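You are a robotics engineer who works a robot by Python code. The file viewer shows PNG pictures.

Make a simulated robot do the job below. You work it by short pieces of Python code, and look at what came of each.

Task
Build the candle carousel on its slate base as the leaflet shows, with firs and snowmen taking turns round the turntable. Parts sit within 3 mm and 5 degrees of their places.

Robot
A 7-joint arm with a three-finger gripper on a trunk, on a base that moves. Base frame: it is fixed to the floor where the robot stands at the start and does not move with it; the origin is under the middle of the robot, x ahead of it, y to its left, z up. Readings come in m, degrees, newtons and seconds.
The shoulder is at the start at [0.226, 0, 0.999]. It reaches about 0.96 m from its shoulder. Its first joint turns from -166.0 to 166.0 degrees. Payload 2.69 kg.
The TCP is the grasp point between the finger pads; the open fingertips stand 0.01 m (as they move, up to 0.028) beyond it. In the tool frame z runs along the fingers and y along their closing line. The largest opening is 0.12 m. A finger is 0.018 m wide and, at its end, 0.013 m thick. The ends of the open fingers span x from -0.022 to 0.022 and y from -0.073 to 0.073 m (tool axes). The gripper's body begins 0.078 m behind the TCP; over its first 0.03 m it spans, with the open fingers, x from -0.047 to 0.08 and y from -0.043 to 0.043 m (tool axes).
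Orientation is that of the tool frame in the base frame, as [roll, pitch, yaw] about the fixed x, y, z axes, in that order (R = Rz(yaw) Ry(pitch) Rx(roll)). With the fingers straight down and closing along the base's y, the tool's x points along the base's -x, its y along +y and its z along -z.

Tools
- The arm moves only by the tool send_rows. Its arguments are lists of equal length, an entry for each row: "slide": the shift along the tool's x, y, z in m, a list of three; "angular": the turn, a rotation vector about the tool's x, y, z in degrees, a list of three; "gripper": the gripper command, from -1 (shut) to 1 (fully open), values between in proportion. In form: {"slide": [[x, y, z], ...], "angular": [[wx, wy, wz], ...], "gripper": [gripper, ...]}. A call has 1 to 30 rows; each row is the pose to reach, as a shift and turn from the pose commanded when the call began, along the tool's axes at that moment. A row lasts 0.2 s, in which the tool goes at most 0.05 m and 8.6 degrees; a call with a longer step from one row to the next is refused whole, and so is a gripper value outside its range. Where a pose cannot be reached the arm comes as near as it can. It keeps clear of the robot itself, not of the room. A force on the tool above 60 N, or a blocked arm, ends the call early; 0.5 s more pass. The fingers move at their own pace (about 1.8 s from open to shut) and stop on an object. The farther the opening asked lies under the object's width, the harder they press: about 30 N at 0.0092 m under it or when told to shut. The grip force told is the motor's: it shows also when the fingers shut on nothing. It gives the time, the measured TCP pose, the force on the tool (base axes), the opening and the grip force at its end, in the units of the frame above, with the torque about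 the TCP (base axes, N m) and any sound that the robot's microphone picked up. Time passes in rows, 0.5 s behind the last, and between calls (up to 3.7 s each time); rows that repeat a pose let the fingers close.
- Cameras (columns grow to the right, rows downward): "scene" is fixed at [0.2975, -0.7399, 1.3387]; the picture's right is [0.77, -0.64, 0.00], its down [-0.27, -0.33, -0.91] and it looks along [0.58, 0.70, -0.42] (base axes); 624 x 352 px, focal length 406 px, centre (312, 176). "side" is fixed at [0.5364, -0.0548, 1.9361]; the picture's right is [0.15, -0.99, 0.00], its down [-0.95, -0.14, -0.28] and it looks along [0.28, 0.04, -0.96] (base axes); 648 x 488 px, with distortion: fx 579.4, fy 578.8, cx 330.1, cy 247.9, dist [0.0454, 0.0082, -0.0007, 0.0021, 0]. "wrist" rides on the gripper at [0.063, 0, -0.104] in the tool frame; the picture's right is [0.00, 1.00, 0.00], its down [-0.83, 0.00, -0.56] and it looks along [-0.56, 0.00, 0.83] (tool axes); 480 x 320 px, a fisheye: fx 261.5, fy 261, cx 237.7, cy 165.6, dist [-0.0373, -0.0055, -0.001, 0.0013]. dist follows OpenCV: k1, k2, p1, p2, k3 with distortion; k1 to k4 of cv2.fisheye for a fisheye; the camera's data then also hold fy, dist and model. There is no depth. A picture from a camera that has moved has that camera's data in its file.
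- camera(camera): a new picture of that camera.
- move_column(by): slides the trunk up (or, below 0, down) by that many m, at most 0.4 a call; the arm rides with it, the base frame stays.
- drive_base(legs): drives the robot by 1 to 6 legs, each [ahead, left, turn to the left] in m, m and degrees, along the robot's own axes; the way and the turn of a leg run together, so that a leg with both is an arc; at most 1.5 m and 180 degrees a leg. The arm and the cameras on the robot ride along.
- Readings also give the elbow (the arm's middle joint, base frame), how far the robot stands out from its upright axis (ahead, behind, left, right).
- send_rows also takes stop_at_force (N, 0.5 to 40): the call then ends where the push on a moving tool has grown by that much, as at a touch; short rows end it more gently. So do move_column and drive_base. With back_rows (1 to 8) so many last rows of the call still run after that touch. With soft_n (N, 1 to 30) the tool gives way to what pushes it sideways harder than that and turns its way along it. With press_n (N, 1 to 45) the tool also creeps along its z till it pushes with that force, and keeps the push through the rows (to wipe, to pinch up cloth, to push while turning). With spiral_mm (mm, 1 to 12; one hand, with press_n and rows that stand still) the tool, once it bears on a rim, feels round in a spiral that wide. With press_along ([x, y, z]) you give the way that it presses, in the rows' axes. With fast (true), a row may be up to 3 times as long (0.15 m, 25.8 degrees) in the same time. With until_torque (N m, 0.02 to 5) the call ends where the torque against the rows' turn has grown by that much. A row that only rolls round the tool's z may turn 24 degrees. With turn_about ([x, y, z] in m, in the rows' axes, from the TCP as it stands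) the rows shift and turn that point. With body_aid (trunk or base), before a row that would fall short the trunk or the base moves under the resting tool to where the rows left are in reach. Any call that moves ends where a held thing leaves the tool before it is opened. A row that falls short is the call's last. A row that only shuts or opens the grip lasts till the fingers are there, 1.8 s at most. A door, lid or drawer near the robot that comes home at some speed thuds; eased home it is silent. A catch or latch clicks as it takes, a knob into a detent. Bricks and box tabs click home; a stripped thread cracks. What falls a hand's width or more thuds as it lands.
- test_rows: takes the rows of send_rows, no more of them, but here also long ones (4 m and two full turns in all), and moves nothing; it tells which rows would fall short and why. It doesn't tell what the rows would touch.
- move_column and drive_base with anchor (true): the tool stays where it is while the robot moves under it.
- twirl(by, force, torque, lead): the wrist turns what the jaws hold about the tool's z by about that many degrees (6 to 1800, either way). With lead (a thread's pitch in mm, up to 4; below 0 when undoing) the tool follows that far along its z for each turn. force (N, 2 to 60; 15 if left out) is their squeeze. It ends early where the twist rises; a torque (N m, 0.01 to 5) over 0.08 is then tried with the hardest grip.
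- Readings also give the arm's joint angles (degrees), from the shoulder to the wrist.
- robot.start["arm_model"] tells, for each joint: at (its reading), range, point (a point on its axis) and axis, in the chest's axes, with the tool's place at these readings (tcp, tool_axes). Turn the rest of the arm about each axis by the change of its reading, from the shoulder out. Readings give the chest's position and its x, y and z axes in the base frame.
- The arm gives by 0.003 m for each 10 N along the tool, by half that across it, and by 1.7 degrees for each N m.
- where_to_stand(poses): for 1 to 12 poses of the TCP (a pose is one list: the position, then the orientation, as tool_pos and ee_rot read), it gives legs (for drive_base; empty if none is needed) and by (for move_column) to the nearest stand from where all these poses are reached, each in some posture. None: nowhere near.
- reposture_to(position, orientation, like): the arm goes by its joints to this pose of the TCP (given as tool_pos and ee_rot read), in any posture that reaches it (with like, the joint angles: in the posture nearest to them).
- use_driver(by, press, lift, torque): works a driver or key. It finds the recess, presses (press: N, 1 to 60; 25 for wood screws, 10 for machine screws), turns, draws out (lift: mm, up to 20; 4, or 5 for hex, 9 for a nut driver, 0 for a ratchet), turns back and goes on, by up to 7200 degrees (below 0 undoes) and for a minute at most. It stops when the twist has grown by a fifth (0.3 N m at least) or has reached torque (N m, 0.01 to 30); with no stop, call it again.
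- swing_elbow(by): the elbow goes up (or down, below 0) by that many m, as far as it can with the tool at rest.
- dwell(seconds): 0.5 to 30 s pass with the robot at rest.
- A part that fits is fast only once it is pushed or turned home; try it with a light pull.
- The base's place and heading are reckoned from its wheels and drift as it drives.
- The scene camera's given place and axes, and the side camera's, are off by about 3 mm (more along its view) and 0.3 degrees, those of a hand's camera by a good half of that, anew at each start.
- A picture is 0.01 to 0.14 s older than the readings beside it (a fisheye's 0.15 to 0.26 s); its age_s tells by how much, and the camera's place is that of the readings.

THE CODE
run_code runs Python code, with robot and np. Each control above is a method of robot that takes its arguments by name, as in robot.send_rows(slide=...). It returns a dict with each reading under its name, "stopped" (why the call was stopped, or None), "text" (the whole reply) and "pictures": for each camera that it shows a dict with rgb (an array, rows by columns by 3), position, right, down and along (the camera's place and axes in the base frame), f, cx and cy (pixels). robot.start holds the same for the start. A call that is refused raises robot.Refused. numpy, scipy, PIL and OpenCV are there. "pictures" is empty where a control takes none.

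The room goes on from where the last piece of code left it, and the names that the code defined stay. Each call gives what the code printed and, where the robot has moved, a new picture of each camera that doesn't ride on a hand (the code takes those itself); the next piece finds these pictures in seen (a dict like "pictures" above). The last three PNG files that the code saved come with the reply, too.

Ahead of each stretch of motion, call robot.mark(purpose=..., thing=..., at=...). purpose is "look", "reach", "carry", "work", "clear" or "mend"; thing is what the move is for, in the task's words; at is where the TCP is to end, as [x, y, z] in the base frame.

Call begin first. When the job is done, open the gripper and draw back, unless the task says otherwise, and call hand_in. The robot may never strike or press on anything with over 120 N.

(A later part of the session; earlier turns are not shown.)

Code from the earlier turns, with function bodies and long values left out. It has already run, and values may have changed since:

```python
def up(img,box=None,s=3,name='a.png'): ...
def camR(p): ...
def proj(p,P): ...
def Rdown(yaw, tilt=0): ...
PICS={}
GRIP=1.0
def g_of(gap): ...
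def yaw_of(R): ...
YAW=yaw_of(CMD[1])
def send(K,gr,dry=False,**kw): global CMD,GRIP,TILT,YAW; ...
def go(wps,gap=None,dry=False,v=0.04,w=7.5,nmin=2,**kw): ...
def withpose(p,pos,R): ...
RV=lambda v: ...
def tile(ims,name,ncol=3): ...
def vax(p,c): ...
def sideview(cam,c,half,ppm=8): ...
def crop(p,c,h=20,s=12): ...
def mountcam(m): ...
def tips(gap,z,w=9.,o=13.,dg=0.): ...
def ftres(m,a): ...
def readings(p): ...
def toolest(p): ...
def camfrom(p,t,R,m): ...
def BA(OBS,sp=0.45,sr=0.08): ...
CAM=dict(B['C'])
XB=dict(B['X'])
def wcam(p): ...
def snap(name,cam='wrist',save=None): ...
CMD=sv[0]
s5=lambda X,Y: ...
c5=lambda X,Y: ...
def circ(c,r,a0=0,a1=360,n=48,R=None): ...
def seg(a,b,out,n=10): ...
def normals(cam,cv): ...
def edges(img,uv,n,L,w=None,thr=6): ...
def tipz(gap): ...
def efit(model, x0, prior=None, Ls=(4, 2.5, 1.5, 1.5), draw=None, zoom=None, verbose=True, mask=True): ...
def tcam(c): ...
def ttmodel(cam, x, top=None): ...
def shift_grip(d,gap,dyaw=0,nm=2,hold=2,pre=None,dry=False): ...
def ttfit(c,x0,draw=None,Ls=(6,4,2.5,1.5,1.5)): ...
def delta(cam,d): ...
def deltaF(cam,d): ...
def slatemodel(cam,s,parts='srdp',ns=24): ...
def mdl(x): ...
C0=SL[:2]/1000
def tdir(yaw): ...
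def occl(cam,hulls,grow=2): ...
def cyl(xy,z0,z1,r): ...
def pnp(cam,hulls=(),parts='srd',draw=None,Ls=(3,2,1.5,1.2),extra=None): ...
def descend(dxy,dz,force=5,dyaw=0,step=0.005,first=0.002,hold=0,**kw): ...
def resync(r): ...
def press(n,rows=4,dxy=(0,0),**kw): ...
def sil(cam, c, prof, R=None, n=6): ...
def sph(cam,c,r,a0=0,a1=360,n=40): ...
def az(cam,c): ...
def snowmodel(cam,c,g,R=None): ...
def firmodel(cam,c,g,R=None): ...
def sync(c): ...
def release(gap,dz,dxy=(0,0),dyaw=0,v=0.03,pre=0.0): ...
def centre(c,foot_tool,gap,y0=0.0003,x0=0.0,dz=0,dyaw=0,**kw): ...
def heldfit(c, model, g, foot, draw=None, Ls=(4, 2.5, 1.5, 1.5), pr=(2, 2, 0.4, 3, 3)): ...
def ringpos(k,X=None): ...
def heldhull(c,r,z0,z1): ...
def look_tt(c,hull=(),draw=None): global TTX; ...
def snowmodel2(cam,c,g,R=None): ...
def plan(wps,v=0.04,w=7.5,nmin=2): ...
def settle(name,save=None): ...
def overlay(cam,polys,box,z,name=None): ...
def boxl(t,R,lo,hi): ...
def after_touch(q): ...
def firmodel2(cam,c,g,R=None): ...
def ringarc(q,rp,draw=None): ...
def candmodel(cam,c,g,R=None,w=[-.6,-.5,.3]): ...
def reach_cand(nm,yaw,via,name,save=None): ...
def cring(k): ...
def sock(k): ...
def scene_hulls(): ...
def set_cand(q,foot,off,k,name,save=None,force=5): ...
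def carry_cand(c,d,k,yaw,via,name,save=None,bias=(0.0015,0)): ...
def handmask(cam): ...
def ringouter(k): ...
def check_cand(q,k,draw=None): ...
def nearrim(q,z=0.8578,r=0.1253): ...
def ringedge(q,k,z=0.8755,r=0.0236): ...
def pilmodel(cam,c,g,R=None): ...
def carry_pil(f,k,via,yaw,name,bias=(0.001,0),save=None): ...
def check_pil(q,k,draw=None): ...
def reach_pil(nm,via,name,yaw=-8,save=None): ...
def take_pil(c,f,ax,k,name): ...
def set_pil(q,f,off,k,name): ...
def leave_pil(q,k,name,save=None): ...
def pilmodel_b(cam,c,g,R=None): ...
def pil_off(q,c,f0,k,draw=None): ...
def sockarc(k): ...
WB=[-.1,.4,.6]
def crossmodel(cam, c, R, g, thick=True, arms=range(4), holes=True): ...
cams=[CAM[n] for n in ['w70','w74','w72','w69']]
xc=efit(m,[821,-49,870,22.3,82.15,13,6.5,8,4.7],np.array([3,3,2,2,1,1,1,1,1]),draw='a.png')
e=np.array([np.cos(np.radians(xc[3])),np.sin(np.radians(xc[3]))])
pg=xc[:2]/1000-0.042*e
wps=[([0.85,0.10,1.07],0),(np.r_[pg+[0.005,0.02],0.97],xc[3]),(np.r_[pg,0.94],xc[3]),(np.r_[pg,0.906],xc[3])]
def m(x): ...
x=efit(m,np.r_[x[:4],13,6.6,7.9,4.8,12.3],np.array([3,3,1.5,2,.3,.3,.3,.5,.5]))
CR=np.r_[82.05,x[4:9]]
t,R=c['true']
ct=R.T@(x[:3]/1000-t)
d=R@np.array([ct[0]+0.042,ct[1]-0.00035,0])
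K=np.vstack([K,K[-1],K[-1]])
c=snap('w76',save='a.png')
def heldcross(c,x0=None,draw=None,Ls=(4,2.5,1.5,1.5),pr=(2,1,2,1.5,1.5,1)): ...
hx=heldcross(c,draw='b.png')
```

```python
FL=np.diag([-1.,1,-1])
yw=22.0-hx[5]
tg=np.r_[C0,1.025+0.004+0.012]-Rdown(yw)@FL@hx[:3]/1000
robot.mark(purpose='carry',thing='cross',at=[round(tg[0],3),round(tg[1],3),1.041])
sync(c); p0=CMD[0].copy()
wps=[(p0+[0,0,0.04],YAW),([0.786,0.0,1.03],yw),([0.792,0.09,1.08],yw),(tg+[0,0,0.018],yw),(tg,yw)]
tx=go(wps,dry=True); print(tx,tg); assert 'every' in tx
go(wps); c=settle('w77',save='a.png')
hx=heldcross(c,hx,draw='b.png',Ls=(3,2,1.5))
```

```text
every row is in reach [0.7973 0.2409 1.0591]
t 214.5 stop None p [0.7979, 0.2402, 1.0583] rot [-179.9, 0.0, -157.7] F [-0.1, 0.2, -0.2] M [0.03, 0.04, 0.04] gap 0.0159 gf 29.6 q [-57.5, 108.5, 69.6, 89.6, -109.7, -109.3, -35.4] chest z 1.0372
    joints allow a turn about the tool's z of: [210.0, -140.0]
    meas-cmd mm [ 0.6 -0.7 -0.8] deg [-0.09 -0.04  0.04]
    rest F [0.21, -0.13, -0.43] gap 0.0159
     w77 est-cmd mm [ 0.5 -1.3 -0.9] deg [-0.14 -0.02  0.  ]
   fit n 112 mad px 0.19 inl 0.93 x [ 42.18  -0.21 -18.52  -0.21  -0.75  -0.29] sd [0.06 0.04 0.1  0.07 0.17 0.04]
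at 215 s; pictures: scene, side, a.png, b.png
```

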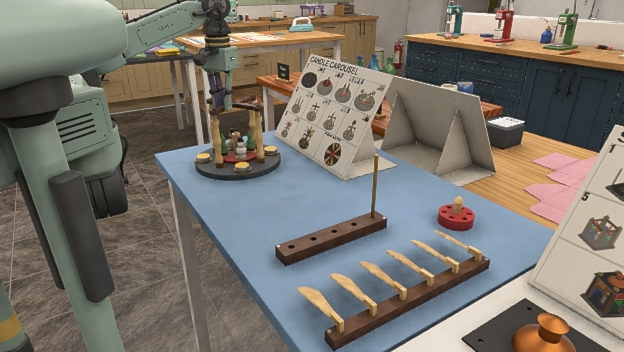

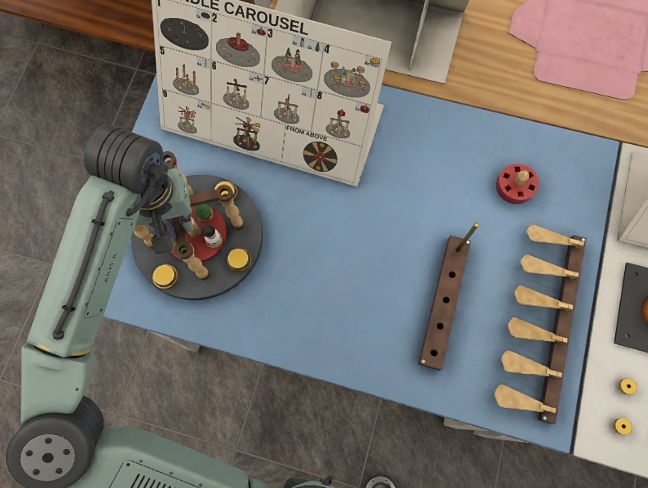

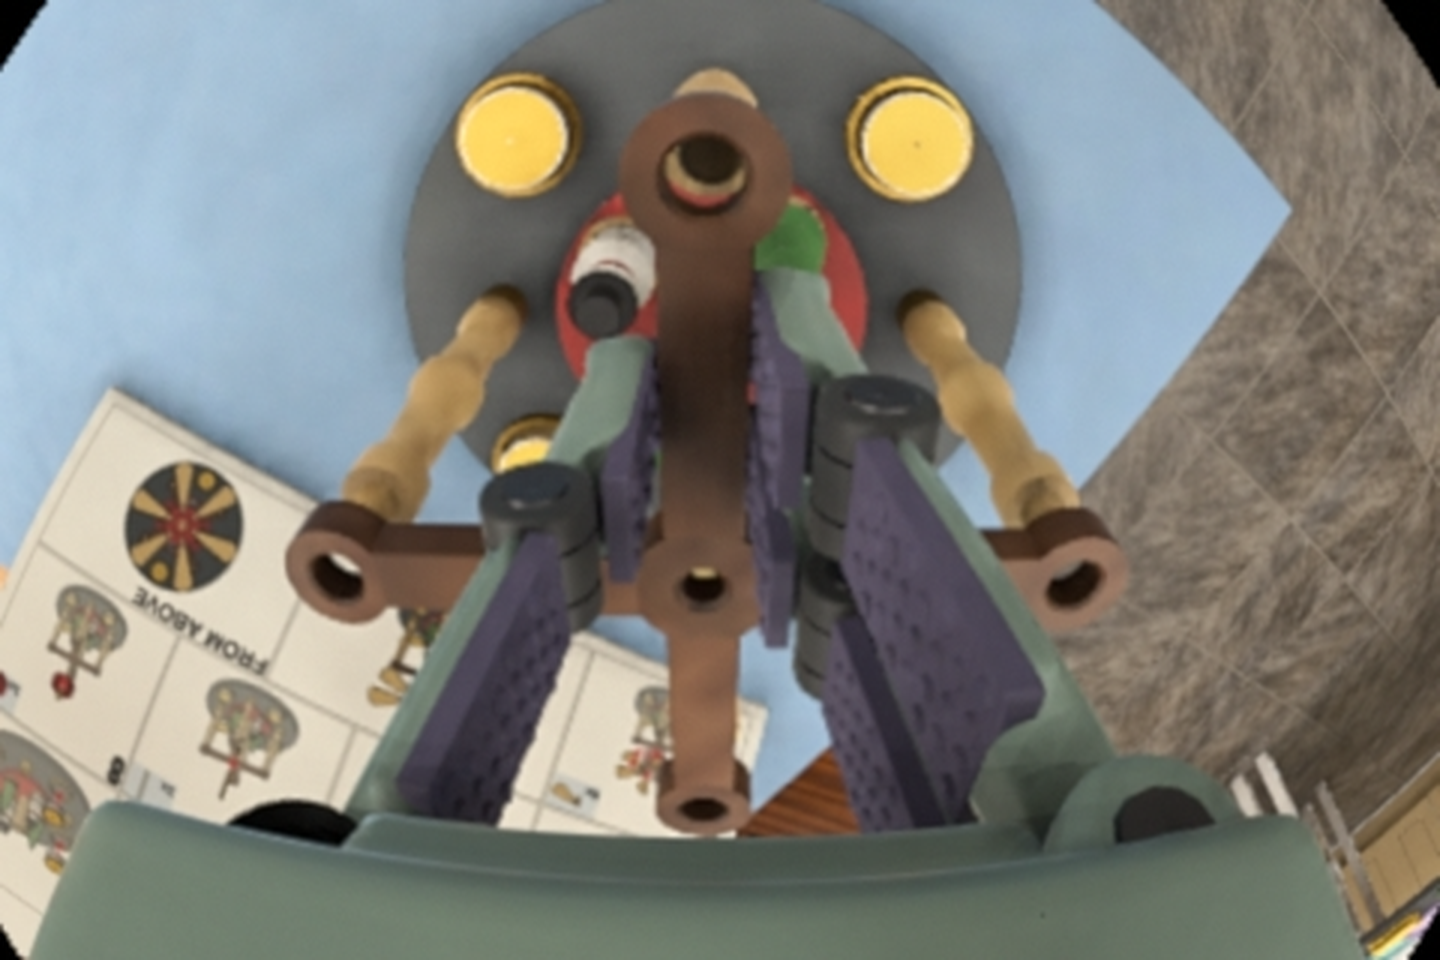

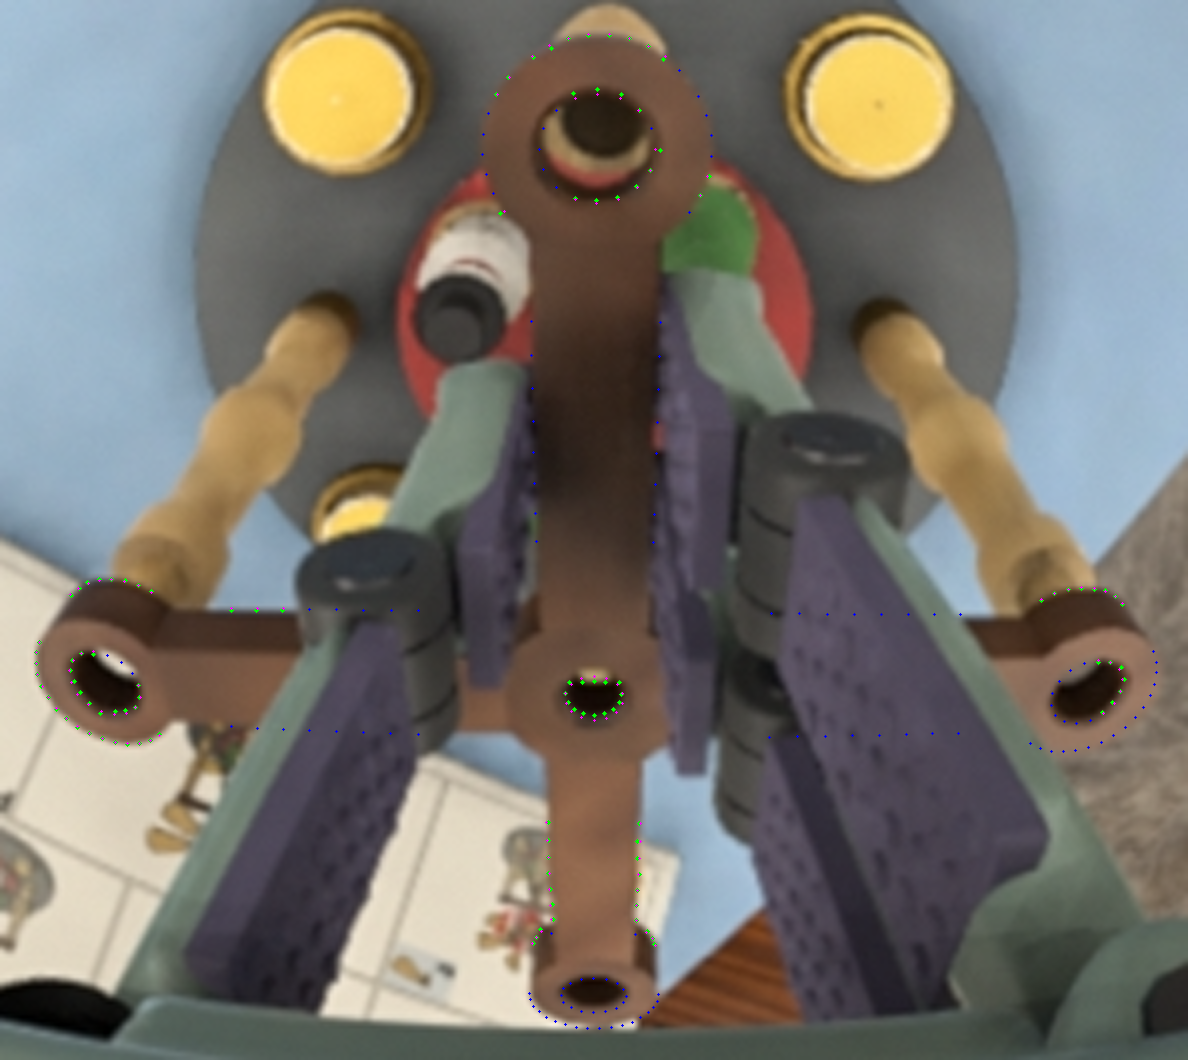

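```python
def crosshulls(c,hx):
    t,R=c['true']; Rc=R@FL@RV(hx[3:]); cc=t+R@FL@hx[:3]/1000; H=[]
    for k in range(4):
        e=Rc@np.array([np.cos(k*np.pi/2),np.sin(k*np.pi/2),0]); n=np.cross(Rc[:,2],e); E=cc+0.082*e
        H.append(np.vstack([circ(E-Rc[:,2]*z,0.0137,R=Rc,n=16)[0] for z in(0,.012)]))
        H.append(np.array([p+s*0.008*n-Rc[:,2]*z for p in(cc,E) for s in(1,-1) for z in(0,.012)]))
    return H,cc,Rc
H,cc,Rc=crosshulls(c,hx)
q=pnp(c,scene_hulls()+H,draw='a.png'); CAM['w77']=q
H,cc,Rc=crosshulls(q,hx)
print('centre off',(cc[:2]-C0)*1000,'bottom z',cc[2]-0.012,'phase',np.degrees(np.arctan2(Rc[1,0],Rc[0,0])),'tilt',np.degrees(Rc[:2,2]))
for k in range(4):
    E=cc+0.08205*Rc@np.array([np.cos(k*np.pi/2),np.sin(k*np.pi/2),0])-0.012*Rc[:,2]; print(k,np.round((E[:2]-sock(k)[:2])*1000,2),round(E[2],4))
q2=dict(q); q2['occ']=occl(q,H,1)
for k in (1,3): check_pil(q2,k)
x=efit(lambda x:[(q,circ(np.r_[x/1000,1.0252],0.0044,22-110,22+110,n=20),[.4,.4,.2])],sock(2)[:2]*1000,np.array([2,2.]),Ls=(3,2,1.5),draw='b.png'); print(x-sock(2)[:2]*1000)
```

```text
fit n 32 mad px 0.1 inl 1.0 x [ 0.74  1.17  0.2   0.04 -0.01  0.  ] sd [0.31 0.31 0.25 0.08 0.08 0.08]
   true-cmd mm [ 1.22 -0.11 -0.66] deg [-0.1  -0.03  0.01]
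centre off [ 1.5497 -0.019 ] bottom z 1.0278714639161297 phase 21.98229493679303 tilt [-0.8017  0.0129]
0 [ 1.62 -0.08] 1.0289
1 [ 1.77 -0.11] 1.0274
2 [1.81 0.03] 1.0268
3 [1.66 0.06] 1.0283
   fit n 41 mad px 0.1 inl 0.95 x [805.62 333.3  891.02   0.15  -0.25] sd [0.18 0.25 0.67 0.24 0.16]
   pillar 1 top off [-0.32  0.25] z 1025.3
   fit n 42 mad px 0.13 inl 0.95 x [867.43 180.08 891.11  -0.05   0.09] sd [0.29 0.12 0.67 0.11 0.27]
   pillar 3 top off [ 0.76 -0.16] z 1025.4
   fit n 16 mad px 0.22 inl 0.69 x [760.63 226.65] sd [0.08 0.07]
[0.6758 0.8884]
at 215 s; pictures: a.png, b.png
```

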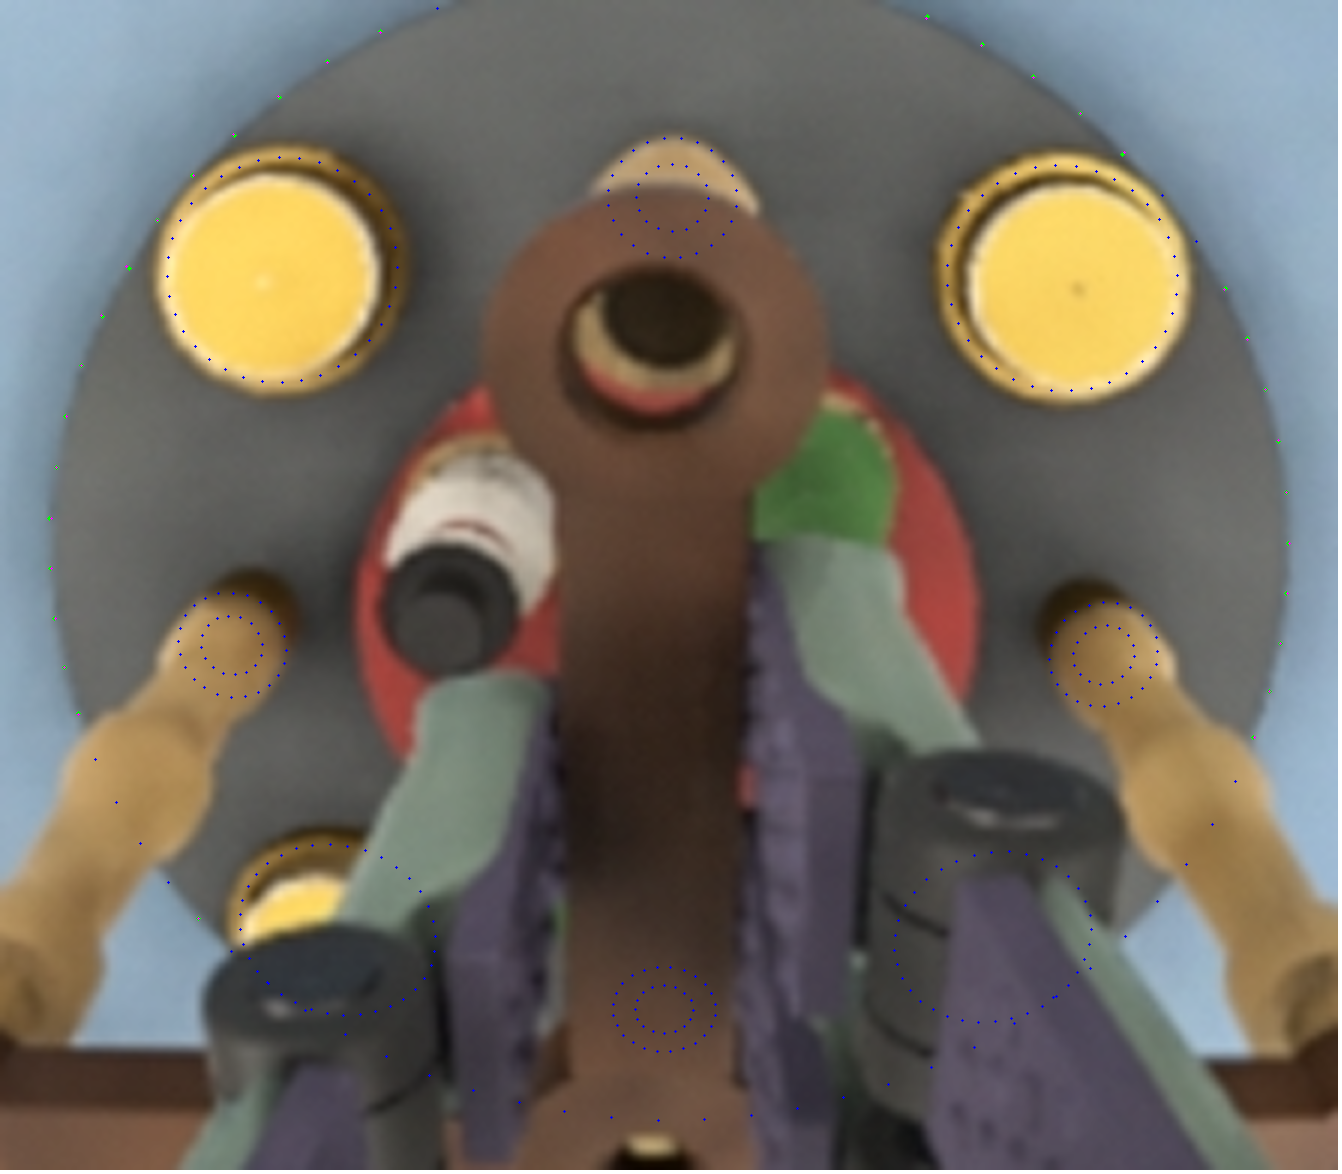

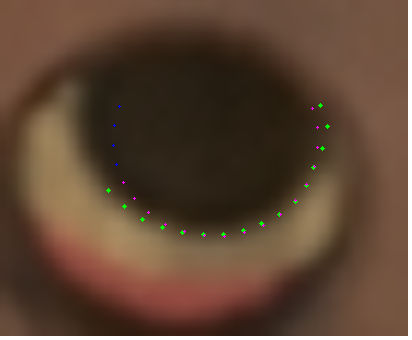

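```python
sync(q); r=descend([-0.0013,0.0004],0.022,force=6,step=0.003,first=0.0005)
c=snap('w78',save='a.png'); hx=heldcross(c,hx,Ls=(3,2,1.5)); H,cc,Rc=crosshulls(c,hx)
q=pnp(c,scene_hulls()+H); CAM['w78']=q; H,cc,Rc=crosshulls(q,hx)
print('centre off',(cc[:2]-C0)*1000,'bottom z',cc[2]-0.012,'phase',np.degrees(np.arctan2(Rc[1,0],Rc[0,0])),'tilt',np.degrees(Rc[:2,2]))
```

```text
t 217.4 stop stopped in row 9: the force on the tool changed by as much as was asked; the commanded pose now lies on the row's line, as far along as the tool got p [0.794, 0.2401, 1.0426] rot [-180.0, 0.0, -157.7] F [0.2, 0.5, 1.2] M [0.02, 0.03, -0.03] gap 0.0159 gf 29.8 q [-58.3, 106.9, 70.0, 91.8, -108.6, -108.4, -36.2] chest z 1.0372
    joints allow a turn about the tool's z of: [210.0, -140.0] | stopped in row 9: the force on the tool changed by as much as was asked; the commanded pose now lies on the row's line, as far along as the tool got
    meas-cmd mm [-3.3 -1.1  6.2] deg [-0.   -0.    0.04]
     w78 est-cmd mm [-2.7 -0.7 -0. ] deg [-0.07 -0.04  0.01]
   fit n 95 mad px 0.24 inl 0.78 x [ 42.12  -0.06 -18.59  -0.36  -0.96  -0.4 ] sd [0.07 0.06 0.11 0.08 0.22 0.05]
   fit n 36 mad px 0.08 inl 1.0 x [ 1.23  0.54  0.17  0.02 -0.02 -0.  ] sd [0.28 0.29 0.23 0.07 0.08 0.08]
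   true-cmd mm [-1.5  -0.11  0.13] deg [-0.05 -0.05  0.01]
centre off [-1.3471  0.4033] bottom z 1.0121640016218914 phase 21.878460253224944 tilt [-1.075  0.022]
at 217 s; pictures: scene, side, a.png
```

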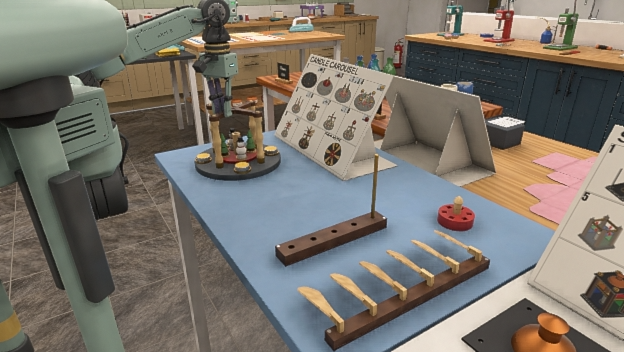

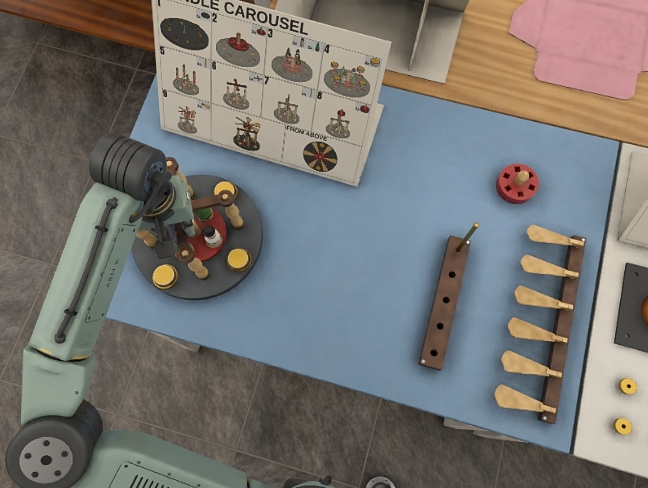

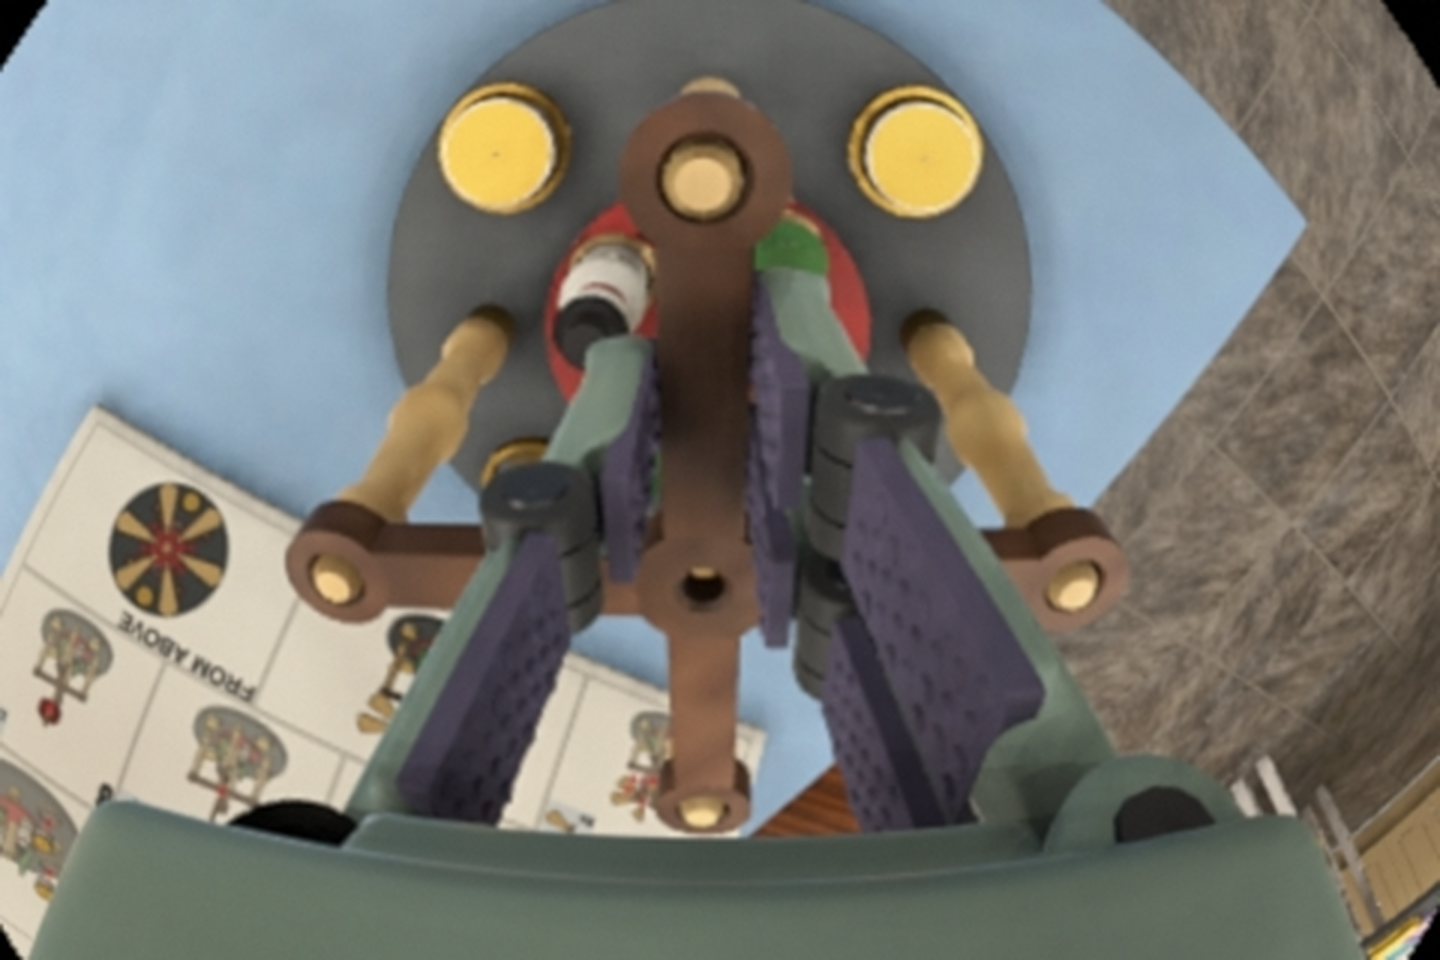

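```python
print(list(XB.keys())); print({k:np.round(v,4) for k,v in XB.items() if 'sh' in k or 'hub' in k or 'fin' in k})
ims=[sideview(n,[0.878,-0.2415,0.95],(25,95),ppm=5) for n in ['w70','w65','w60','w66','w75','scene']]
tile(ims,'a.png',6)
```

```text
['cand1', 'cand2', 'cand3', 'cand4', 'crossC', 'crossF', 'crossL', 'crossN', 'crossR', 'fir1', 'hubh1', 'hubh2', 'hubh3', 'hubtop', 'pil1', 'pil2', 'pil3', 'pil4', 'pinbase', 'pintop', 'ringFL', 'ringFR', 'ringNL', 'ringNR', 'scr1', 'scr2', 'scr3', 'scr4', 'shaft', 'shaftb', 'snow1', 'snow2', 'sockF', 'sockL', 'sockN', 'sockR', 'tt_r1', 'tt_r2', 'tt_r3', 'tt_r4', 'tt_top']
{'hubh1': array([ 1.0091, -0.3501,  0.8823]), 'hubh2': array([ 1.0258, -0.3703,  0.8823]), 'hubh3': array([ 1.0176, -0.3264,  0.8814]), 'hubtop': array([ 1.0347, -0.3435,  0.9216]), 'shaft': array([ 0.8779, -0.2412,  1.0271]), 'shaftb': array([ 0.8782, -0.2421,  0.8817])}
at 217 s; pictures: a.png
```

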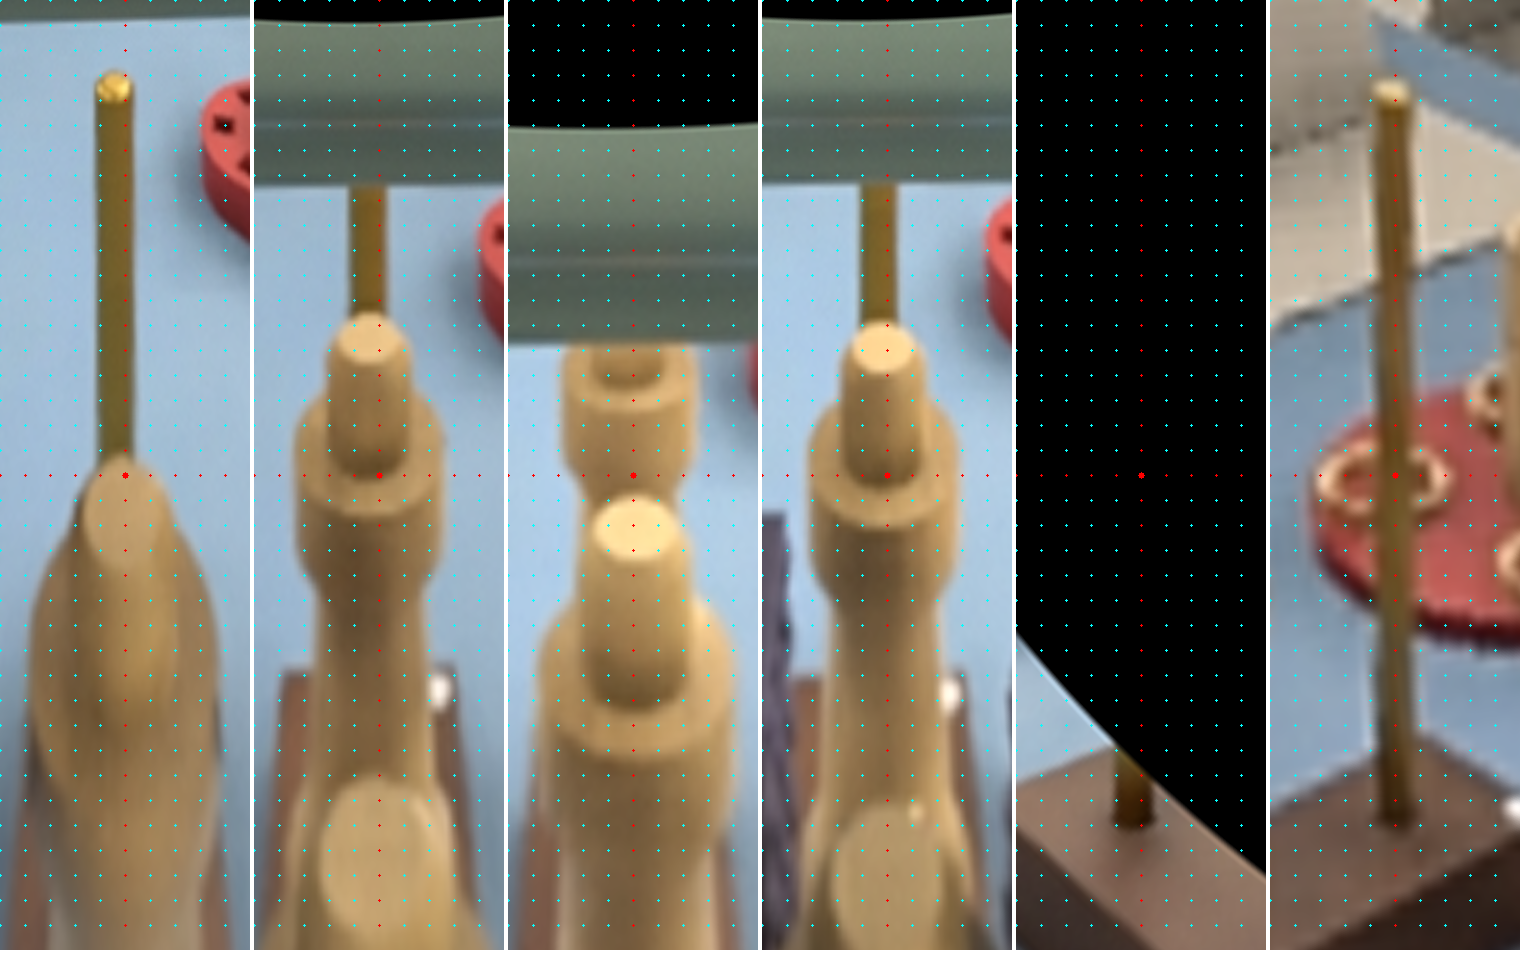

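```python
def tst(seq):
    K=np.array([np.r_[a[0],a[1],a[2] if len(a)>2 else 0] for a in seq]); return send(K,[GRIP]*len(K),True)
up0=(CMD[0]+[0,0,0.05],YAW,0)
print('shaft',tst([up0,([0.878,-0.24,1.08],-15,-20),([0.878,-0.24,0.99],-15,-20),([0.878,-0.24,1.05],-15,-20),([0.84,0.1,1.18],-15,-20),([0.834,0.2565,1.18],-10,-20),([0.834,0.2565,1.05],-10,-20)]))
for tl in (0,-10,-20,-30):
    print('hub',tl,tst([up0,([0.9,-0.1,1.1],-15,tl),([1.0347,-0.3435,0.97],-25,tl),([1.0347,-0.3435,0.91],-25,tl),([0.9,0,1.15],0,tl),([0.836,0.2565,1.18],25,tl)])[:400])
for z in (1.15,1.165,1.18):
  for ph in 157+60*np.arange(-3,3):
    yw=ph-180; yw=yw+360 if yw<-175 else yw
    p=C0+0.042*np.array([np.cos(np.radians(ph)),np.sin(np.radians(ph))])
    print(z,ph,yw,tst([up0,(np.r_[p,1.1],(YAW+yw)/2),(np.r_[p,1.11],yw),(np.r_[p,z],yw)])[:200])
```

```text
shaft every row is in reach
hub 0 would fall short: row 3, 6 (row 3: the arm is stretched; short by 0.007 m and 0.0 degrees; no clear posture reaches the last pose from here; it does with the base 0.1 m ahead and 0.0 to the left; it does with the tool turned by [-14.0, -6.0, 0.0] degrees about the base axes; with body_aid the robot looks for a place from which the rows are in reach)
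hub -10 every row is in reach
hub -20 every row is in reach
hub -30 every row is in reach
1.15 -23 157 every row is in reach
1.15 37 -143 every row is in reach
1.15 97 -83 every row is in reach
1.15 157 -23 every row is in reach
1.15 217 37 every row is in reach
1.15 277 97 every row is in reach
1.165 -23 157 every row is in reach
1.165 37 -143 every row is in reach
1.165 97 -83 every row is in reach
1.165 157 -23 every row is in reach
1.165 217 37 every row is in reach
1.165 277 97 every row is in reach
1.18 -23 157 would fall short: row 4 (row 4: joint 2, 6 at its end (1 is at the shoulder); short by 0.008 m and 0.0 degrees; no clear posture reaches the last pose from here; it does with the base 0.1 m ahead and 
1.18 37 -143 would fall short: row 4 (row 4: joint 2, 6 at its end (1 is at the shoulder); short by 0.01 m and 0.0 degrees; no clear posture reaches the last pose from here; it does with the base 0.1 m ahead and 0
1.18 97 -83 would fall short: row 4 (row 4: joint 2, 6 at its end (1 is at the shoulder); short by 0.008 m and 0.0 degrees; no clear posture reaches the last pose from here; it does with the base 0.1 m ahead and 
1.18 157 -23 every row is in reach
1.18 217 37 every row is in reach
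1.18 277 97 every row is in reach
at 217 s; pictures: scene, side
```

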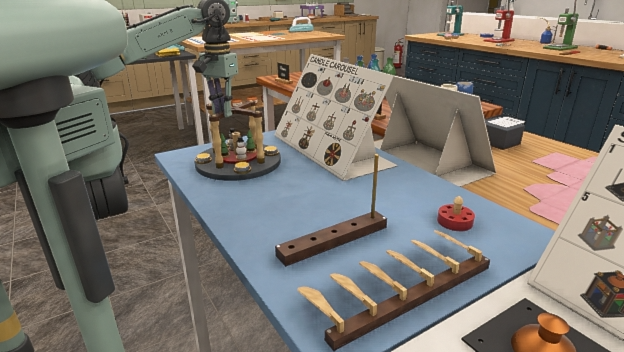

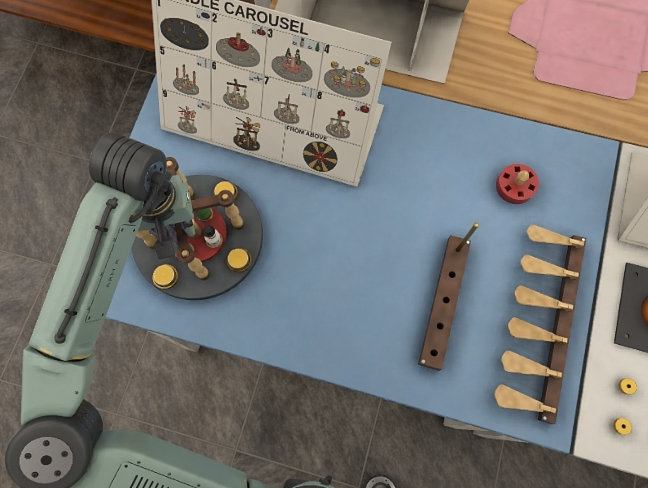

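```python
ims=[]
for n in ['w45','w50','w52','w60','w65','w70']:
    im=PICS[n]['rgb']; P=proj(CAM[n],[[0.6,-0.43,0.88],[0.94,-0.49,0.88],[0.62,-0.30,0.88],[0.94,-0.35,0.88]]); print(n,np.round(CAM[n]['position'],3),np.round(P).tolist())
up(PICS['w60']['rgb'],(0,0,160,240),6,'a.png')
up(PICS['w50']['rgb'],None,3,'b.png')
up(seen['scene']['rgb'],(280,180,500,352),7,'c.png')
```

```text
w45 [ 0.916 -0.368  0.998] [[540.0, -41.0], [122.0, -138.0], [544.0, 79.0], [201.0, 65.0]]
w50 [ 0.62  -0.203  1.106] [[32.0, 60.0], [101.0, 262.0], [131.0, 37.0], [172.0, 264.0]]
w52 [ 0.618 -0.202  1.135] [[47.0, 54.0], [106.0, 250.0], [142.0, 35.0], [175.0, 251.0]]
w60 [ 0.666 -0.21   1.105] [[27.0, 21.0], [91.0, 245.0], [128.0, -12.0], [166.0, 246.0]]
w65 [ 0.717 -0.217  1.106] [[27.0, -20.0], [79.0, 223.0], [129.0, -60.0], [159.0, 221.0]]
w70 [ 0.766 -0.223  1.109] [[31.0, -55.0], [68.0, 196.0], [134.0, -98.0], [152.0, 190.0]]
at 217 s; pictures: a.png, b.png, c.png
```

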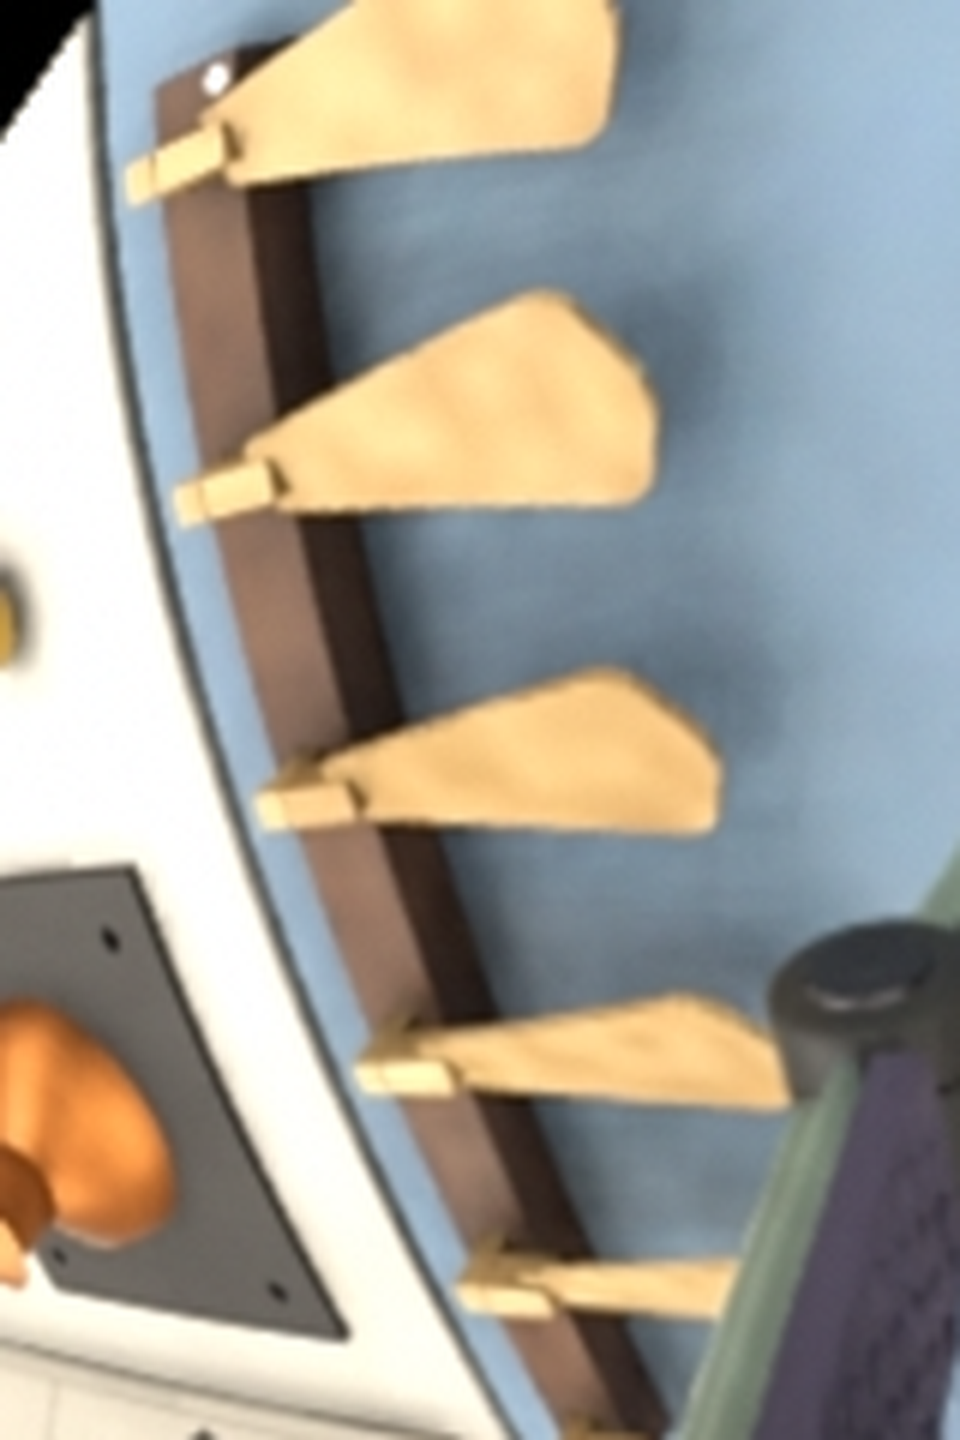

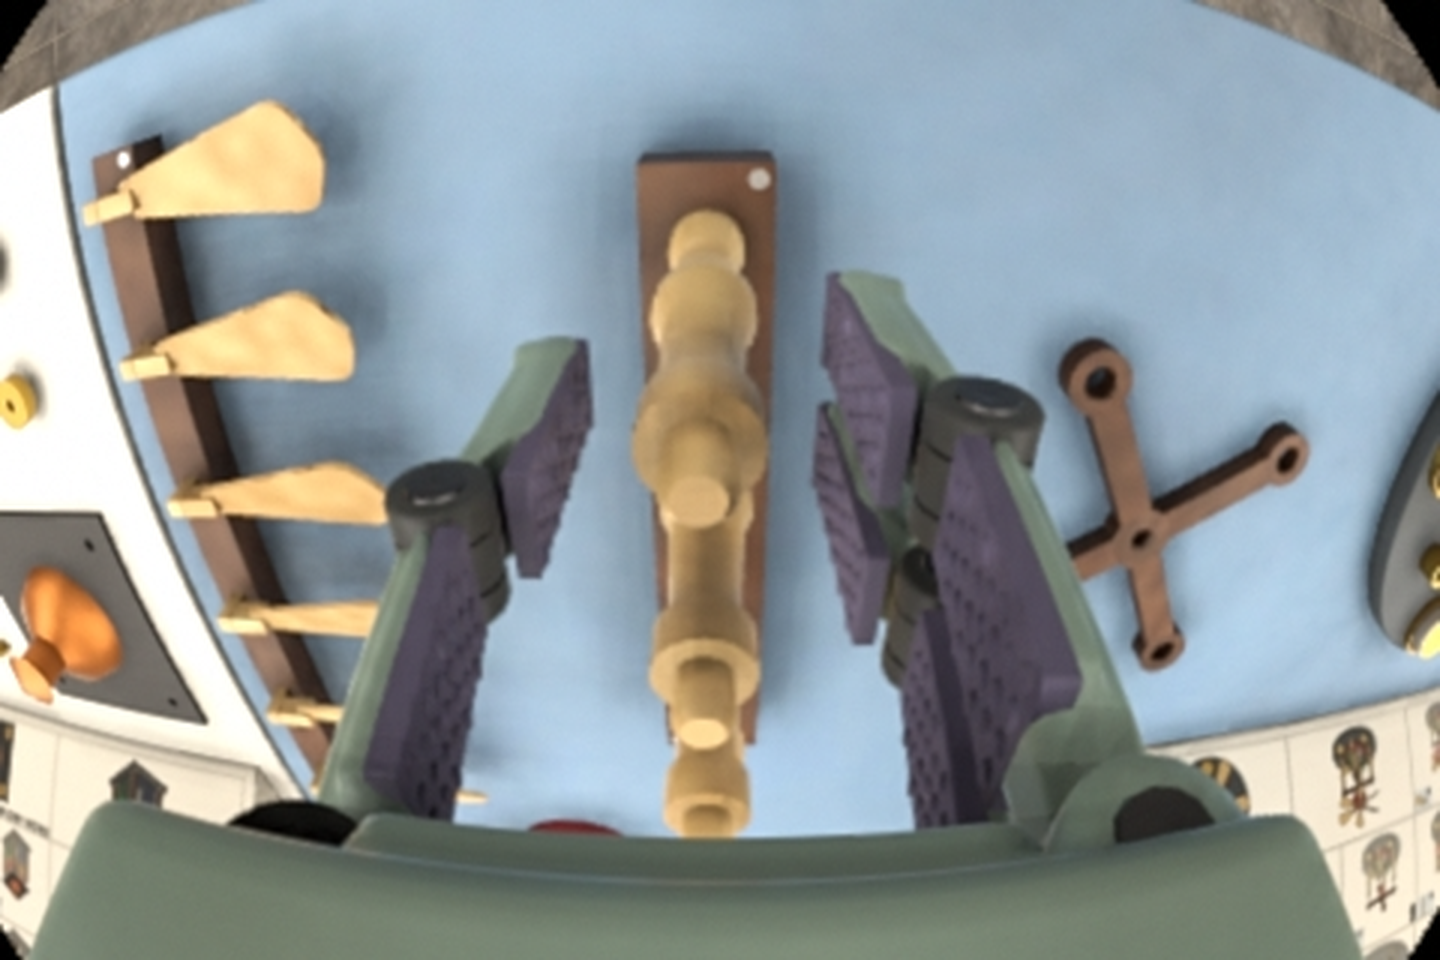

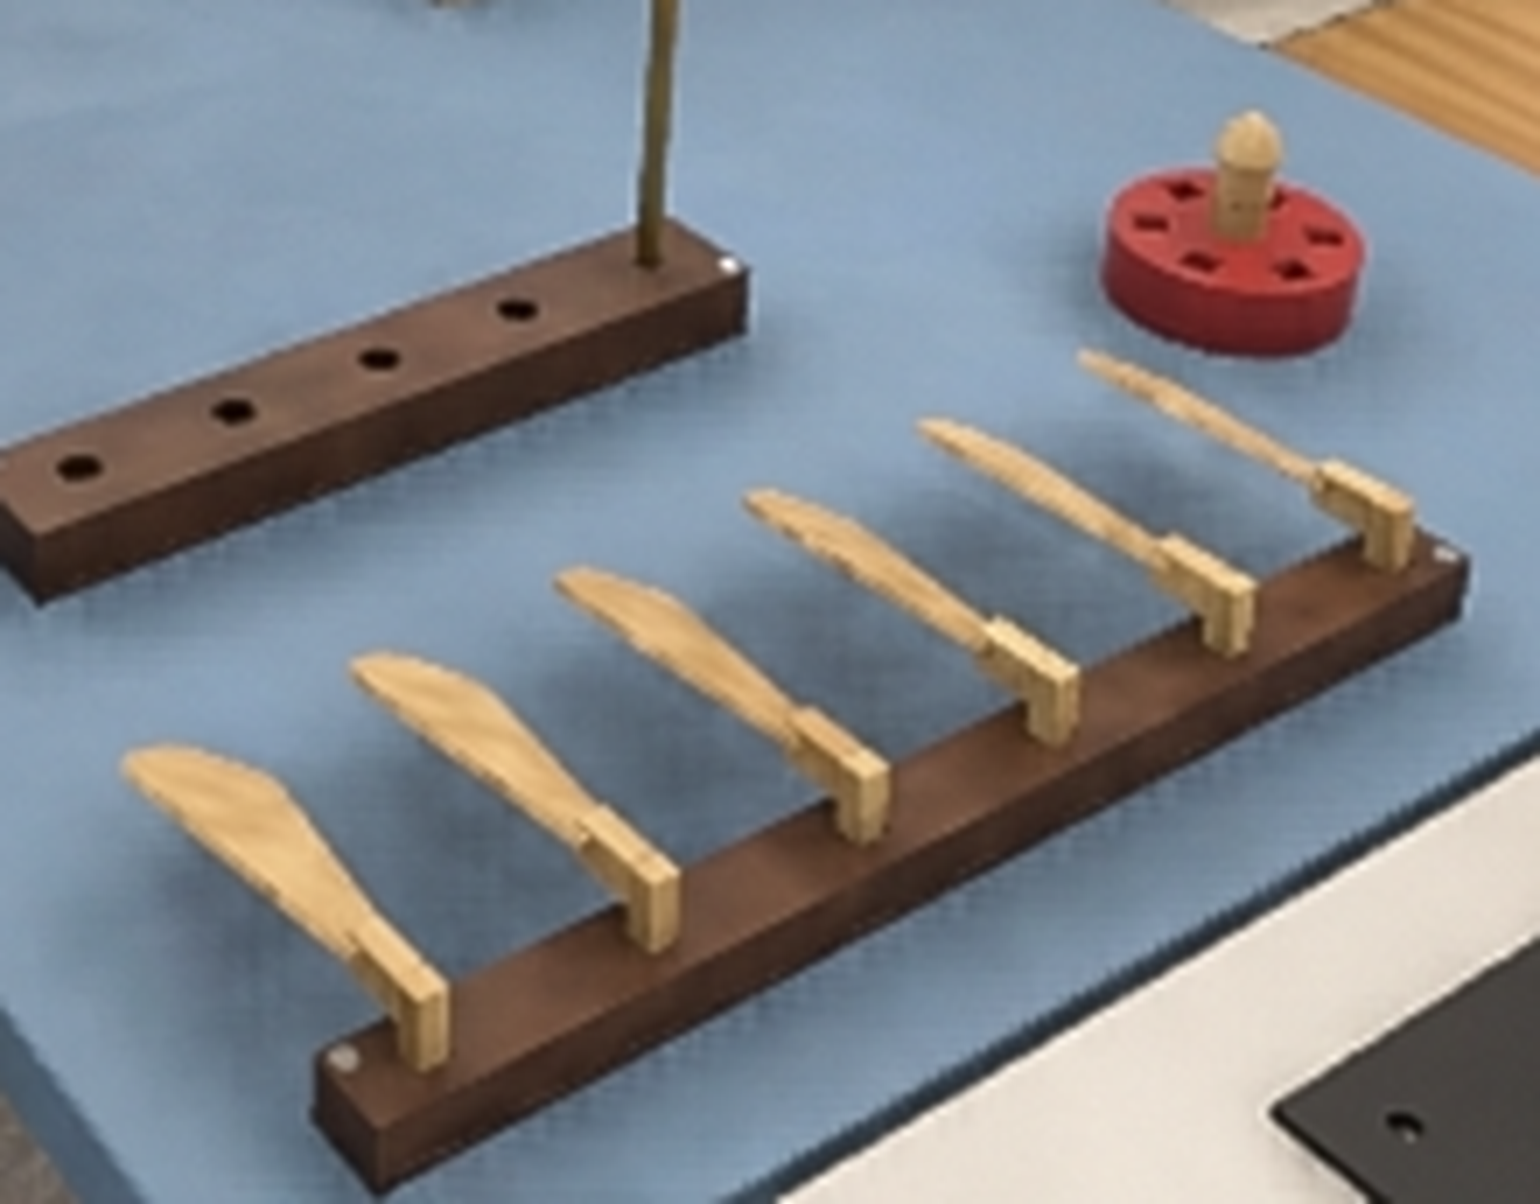

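```python
after_touch(q); robot.mark(purpose='clear',thing='cross',at=list(np.round(CMD[0]+[0,0,0.04],3)))
release(0.032,0.04)
c=settle('w79',save='b.png')
H=[np.array(h) for h in crosshulls(q,hx)[0]]; CROSSH=H
q=pnp(c,scene_hulls()+H); CAM['w79']=q
x=efit(lambda x:crossmodel(q,x[:3]/1000,RV([x[3],x[4],0])@RV([0,0,x[5]]),CR),np.r_[C0*1000,1023,0,0,22],np.array([2,2,2,.5,.5,1]),draw='c.png',Ls=(3,2,1.5))
print('cross off',x[:2]-C0*1000); XC=x
```

```text
t 219.1 stop None p [0.7956, 0.2414, 1.0841] rot [-179.9, 0.0, -157.7] F [0.8, -0.5, 0.6] M [0.01, 0.02, -0.04] gap 0.0325 gf 0.0 q [-56.6, 109.8, 67.4, 86.9, -110.2, -112.2, -35.0] chest z 1.0372
    joints allow a turn about the tool's z of: [200.0, -140.0]
    meas-cmd mm [-0.2  0.4  2.1] deg [-0.09 -0.04  0.04]
    rest F [0.17, 0.01, -0.05] gap 0.0325
     w79 est-cmd mm [ 0.5 -0.   2. ] deg [-0.09 -0.01  0.05]
   fit n 37 mad px 0.08 inl 1.0 x [ 0.22 -0.11  0.28  0.01  0.   -0.  ] sd [0.33 0.33 0.24 0.07 0.07 0.08]
   true-cmd mm [ 0.68 -0.11  2.3 ] deg [-0.09 -0.01  0.05]
   fit n 111 mad px 0.2 inl 0.85 x [ 835.62  256.94 1024.31   -0.11    0.     21.95] sd [0.07 0.05 0.15 0.08 0.12 0.03]
cross off [-0.5054  0.4137]
at 220 s; pictures: scene, side, b.png, c.png
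```

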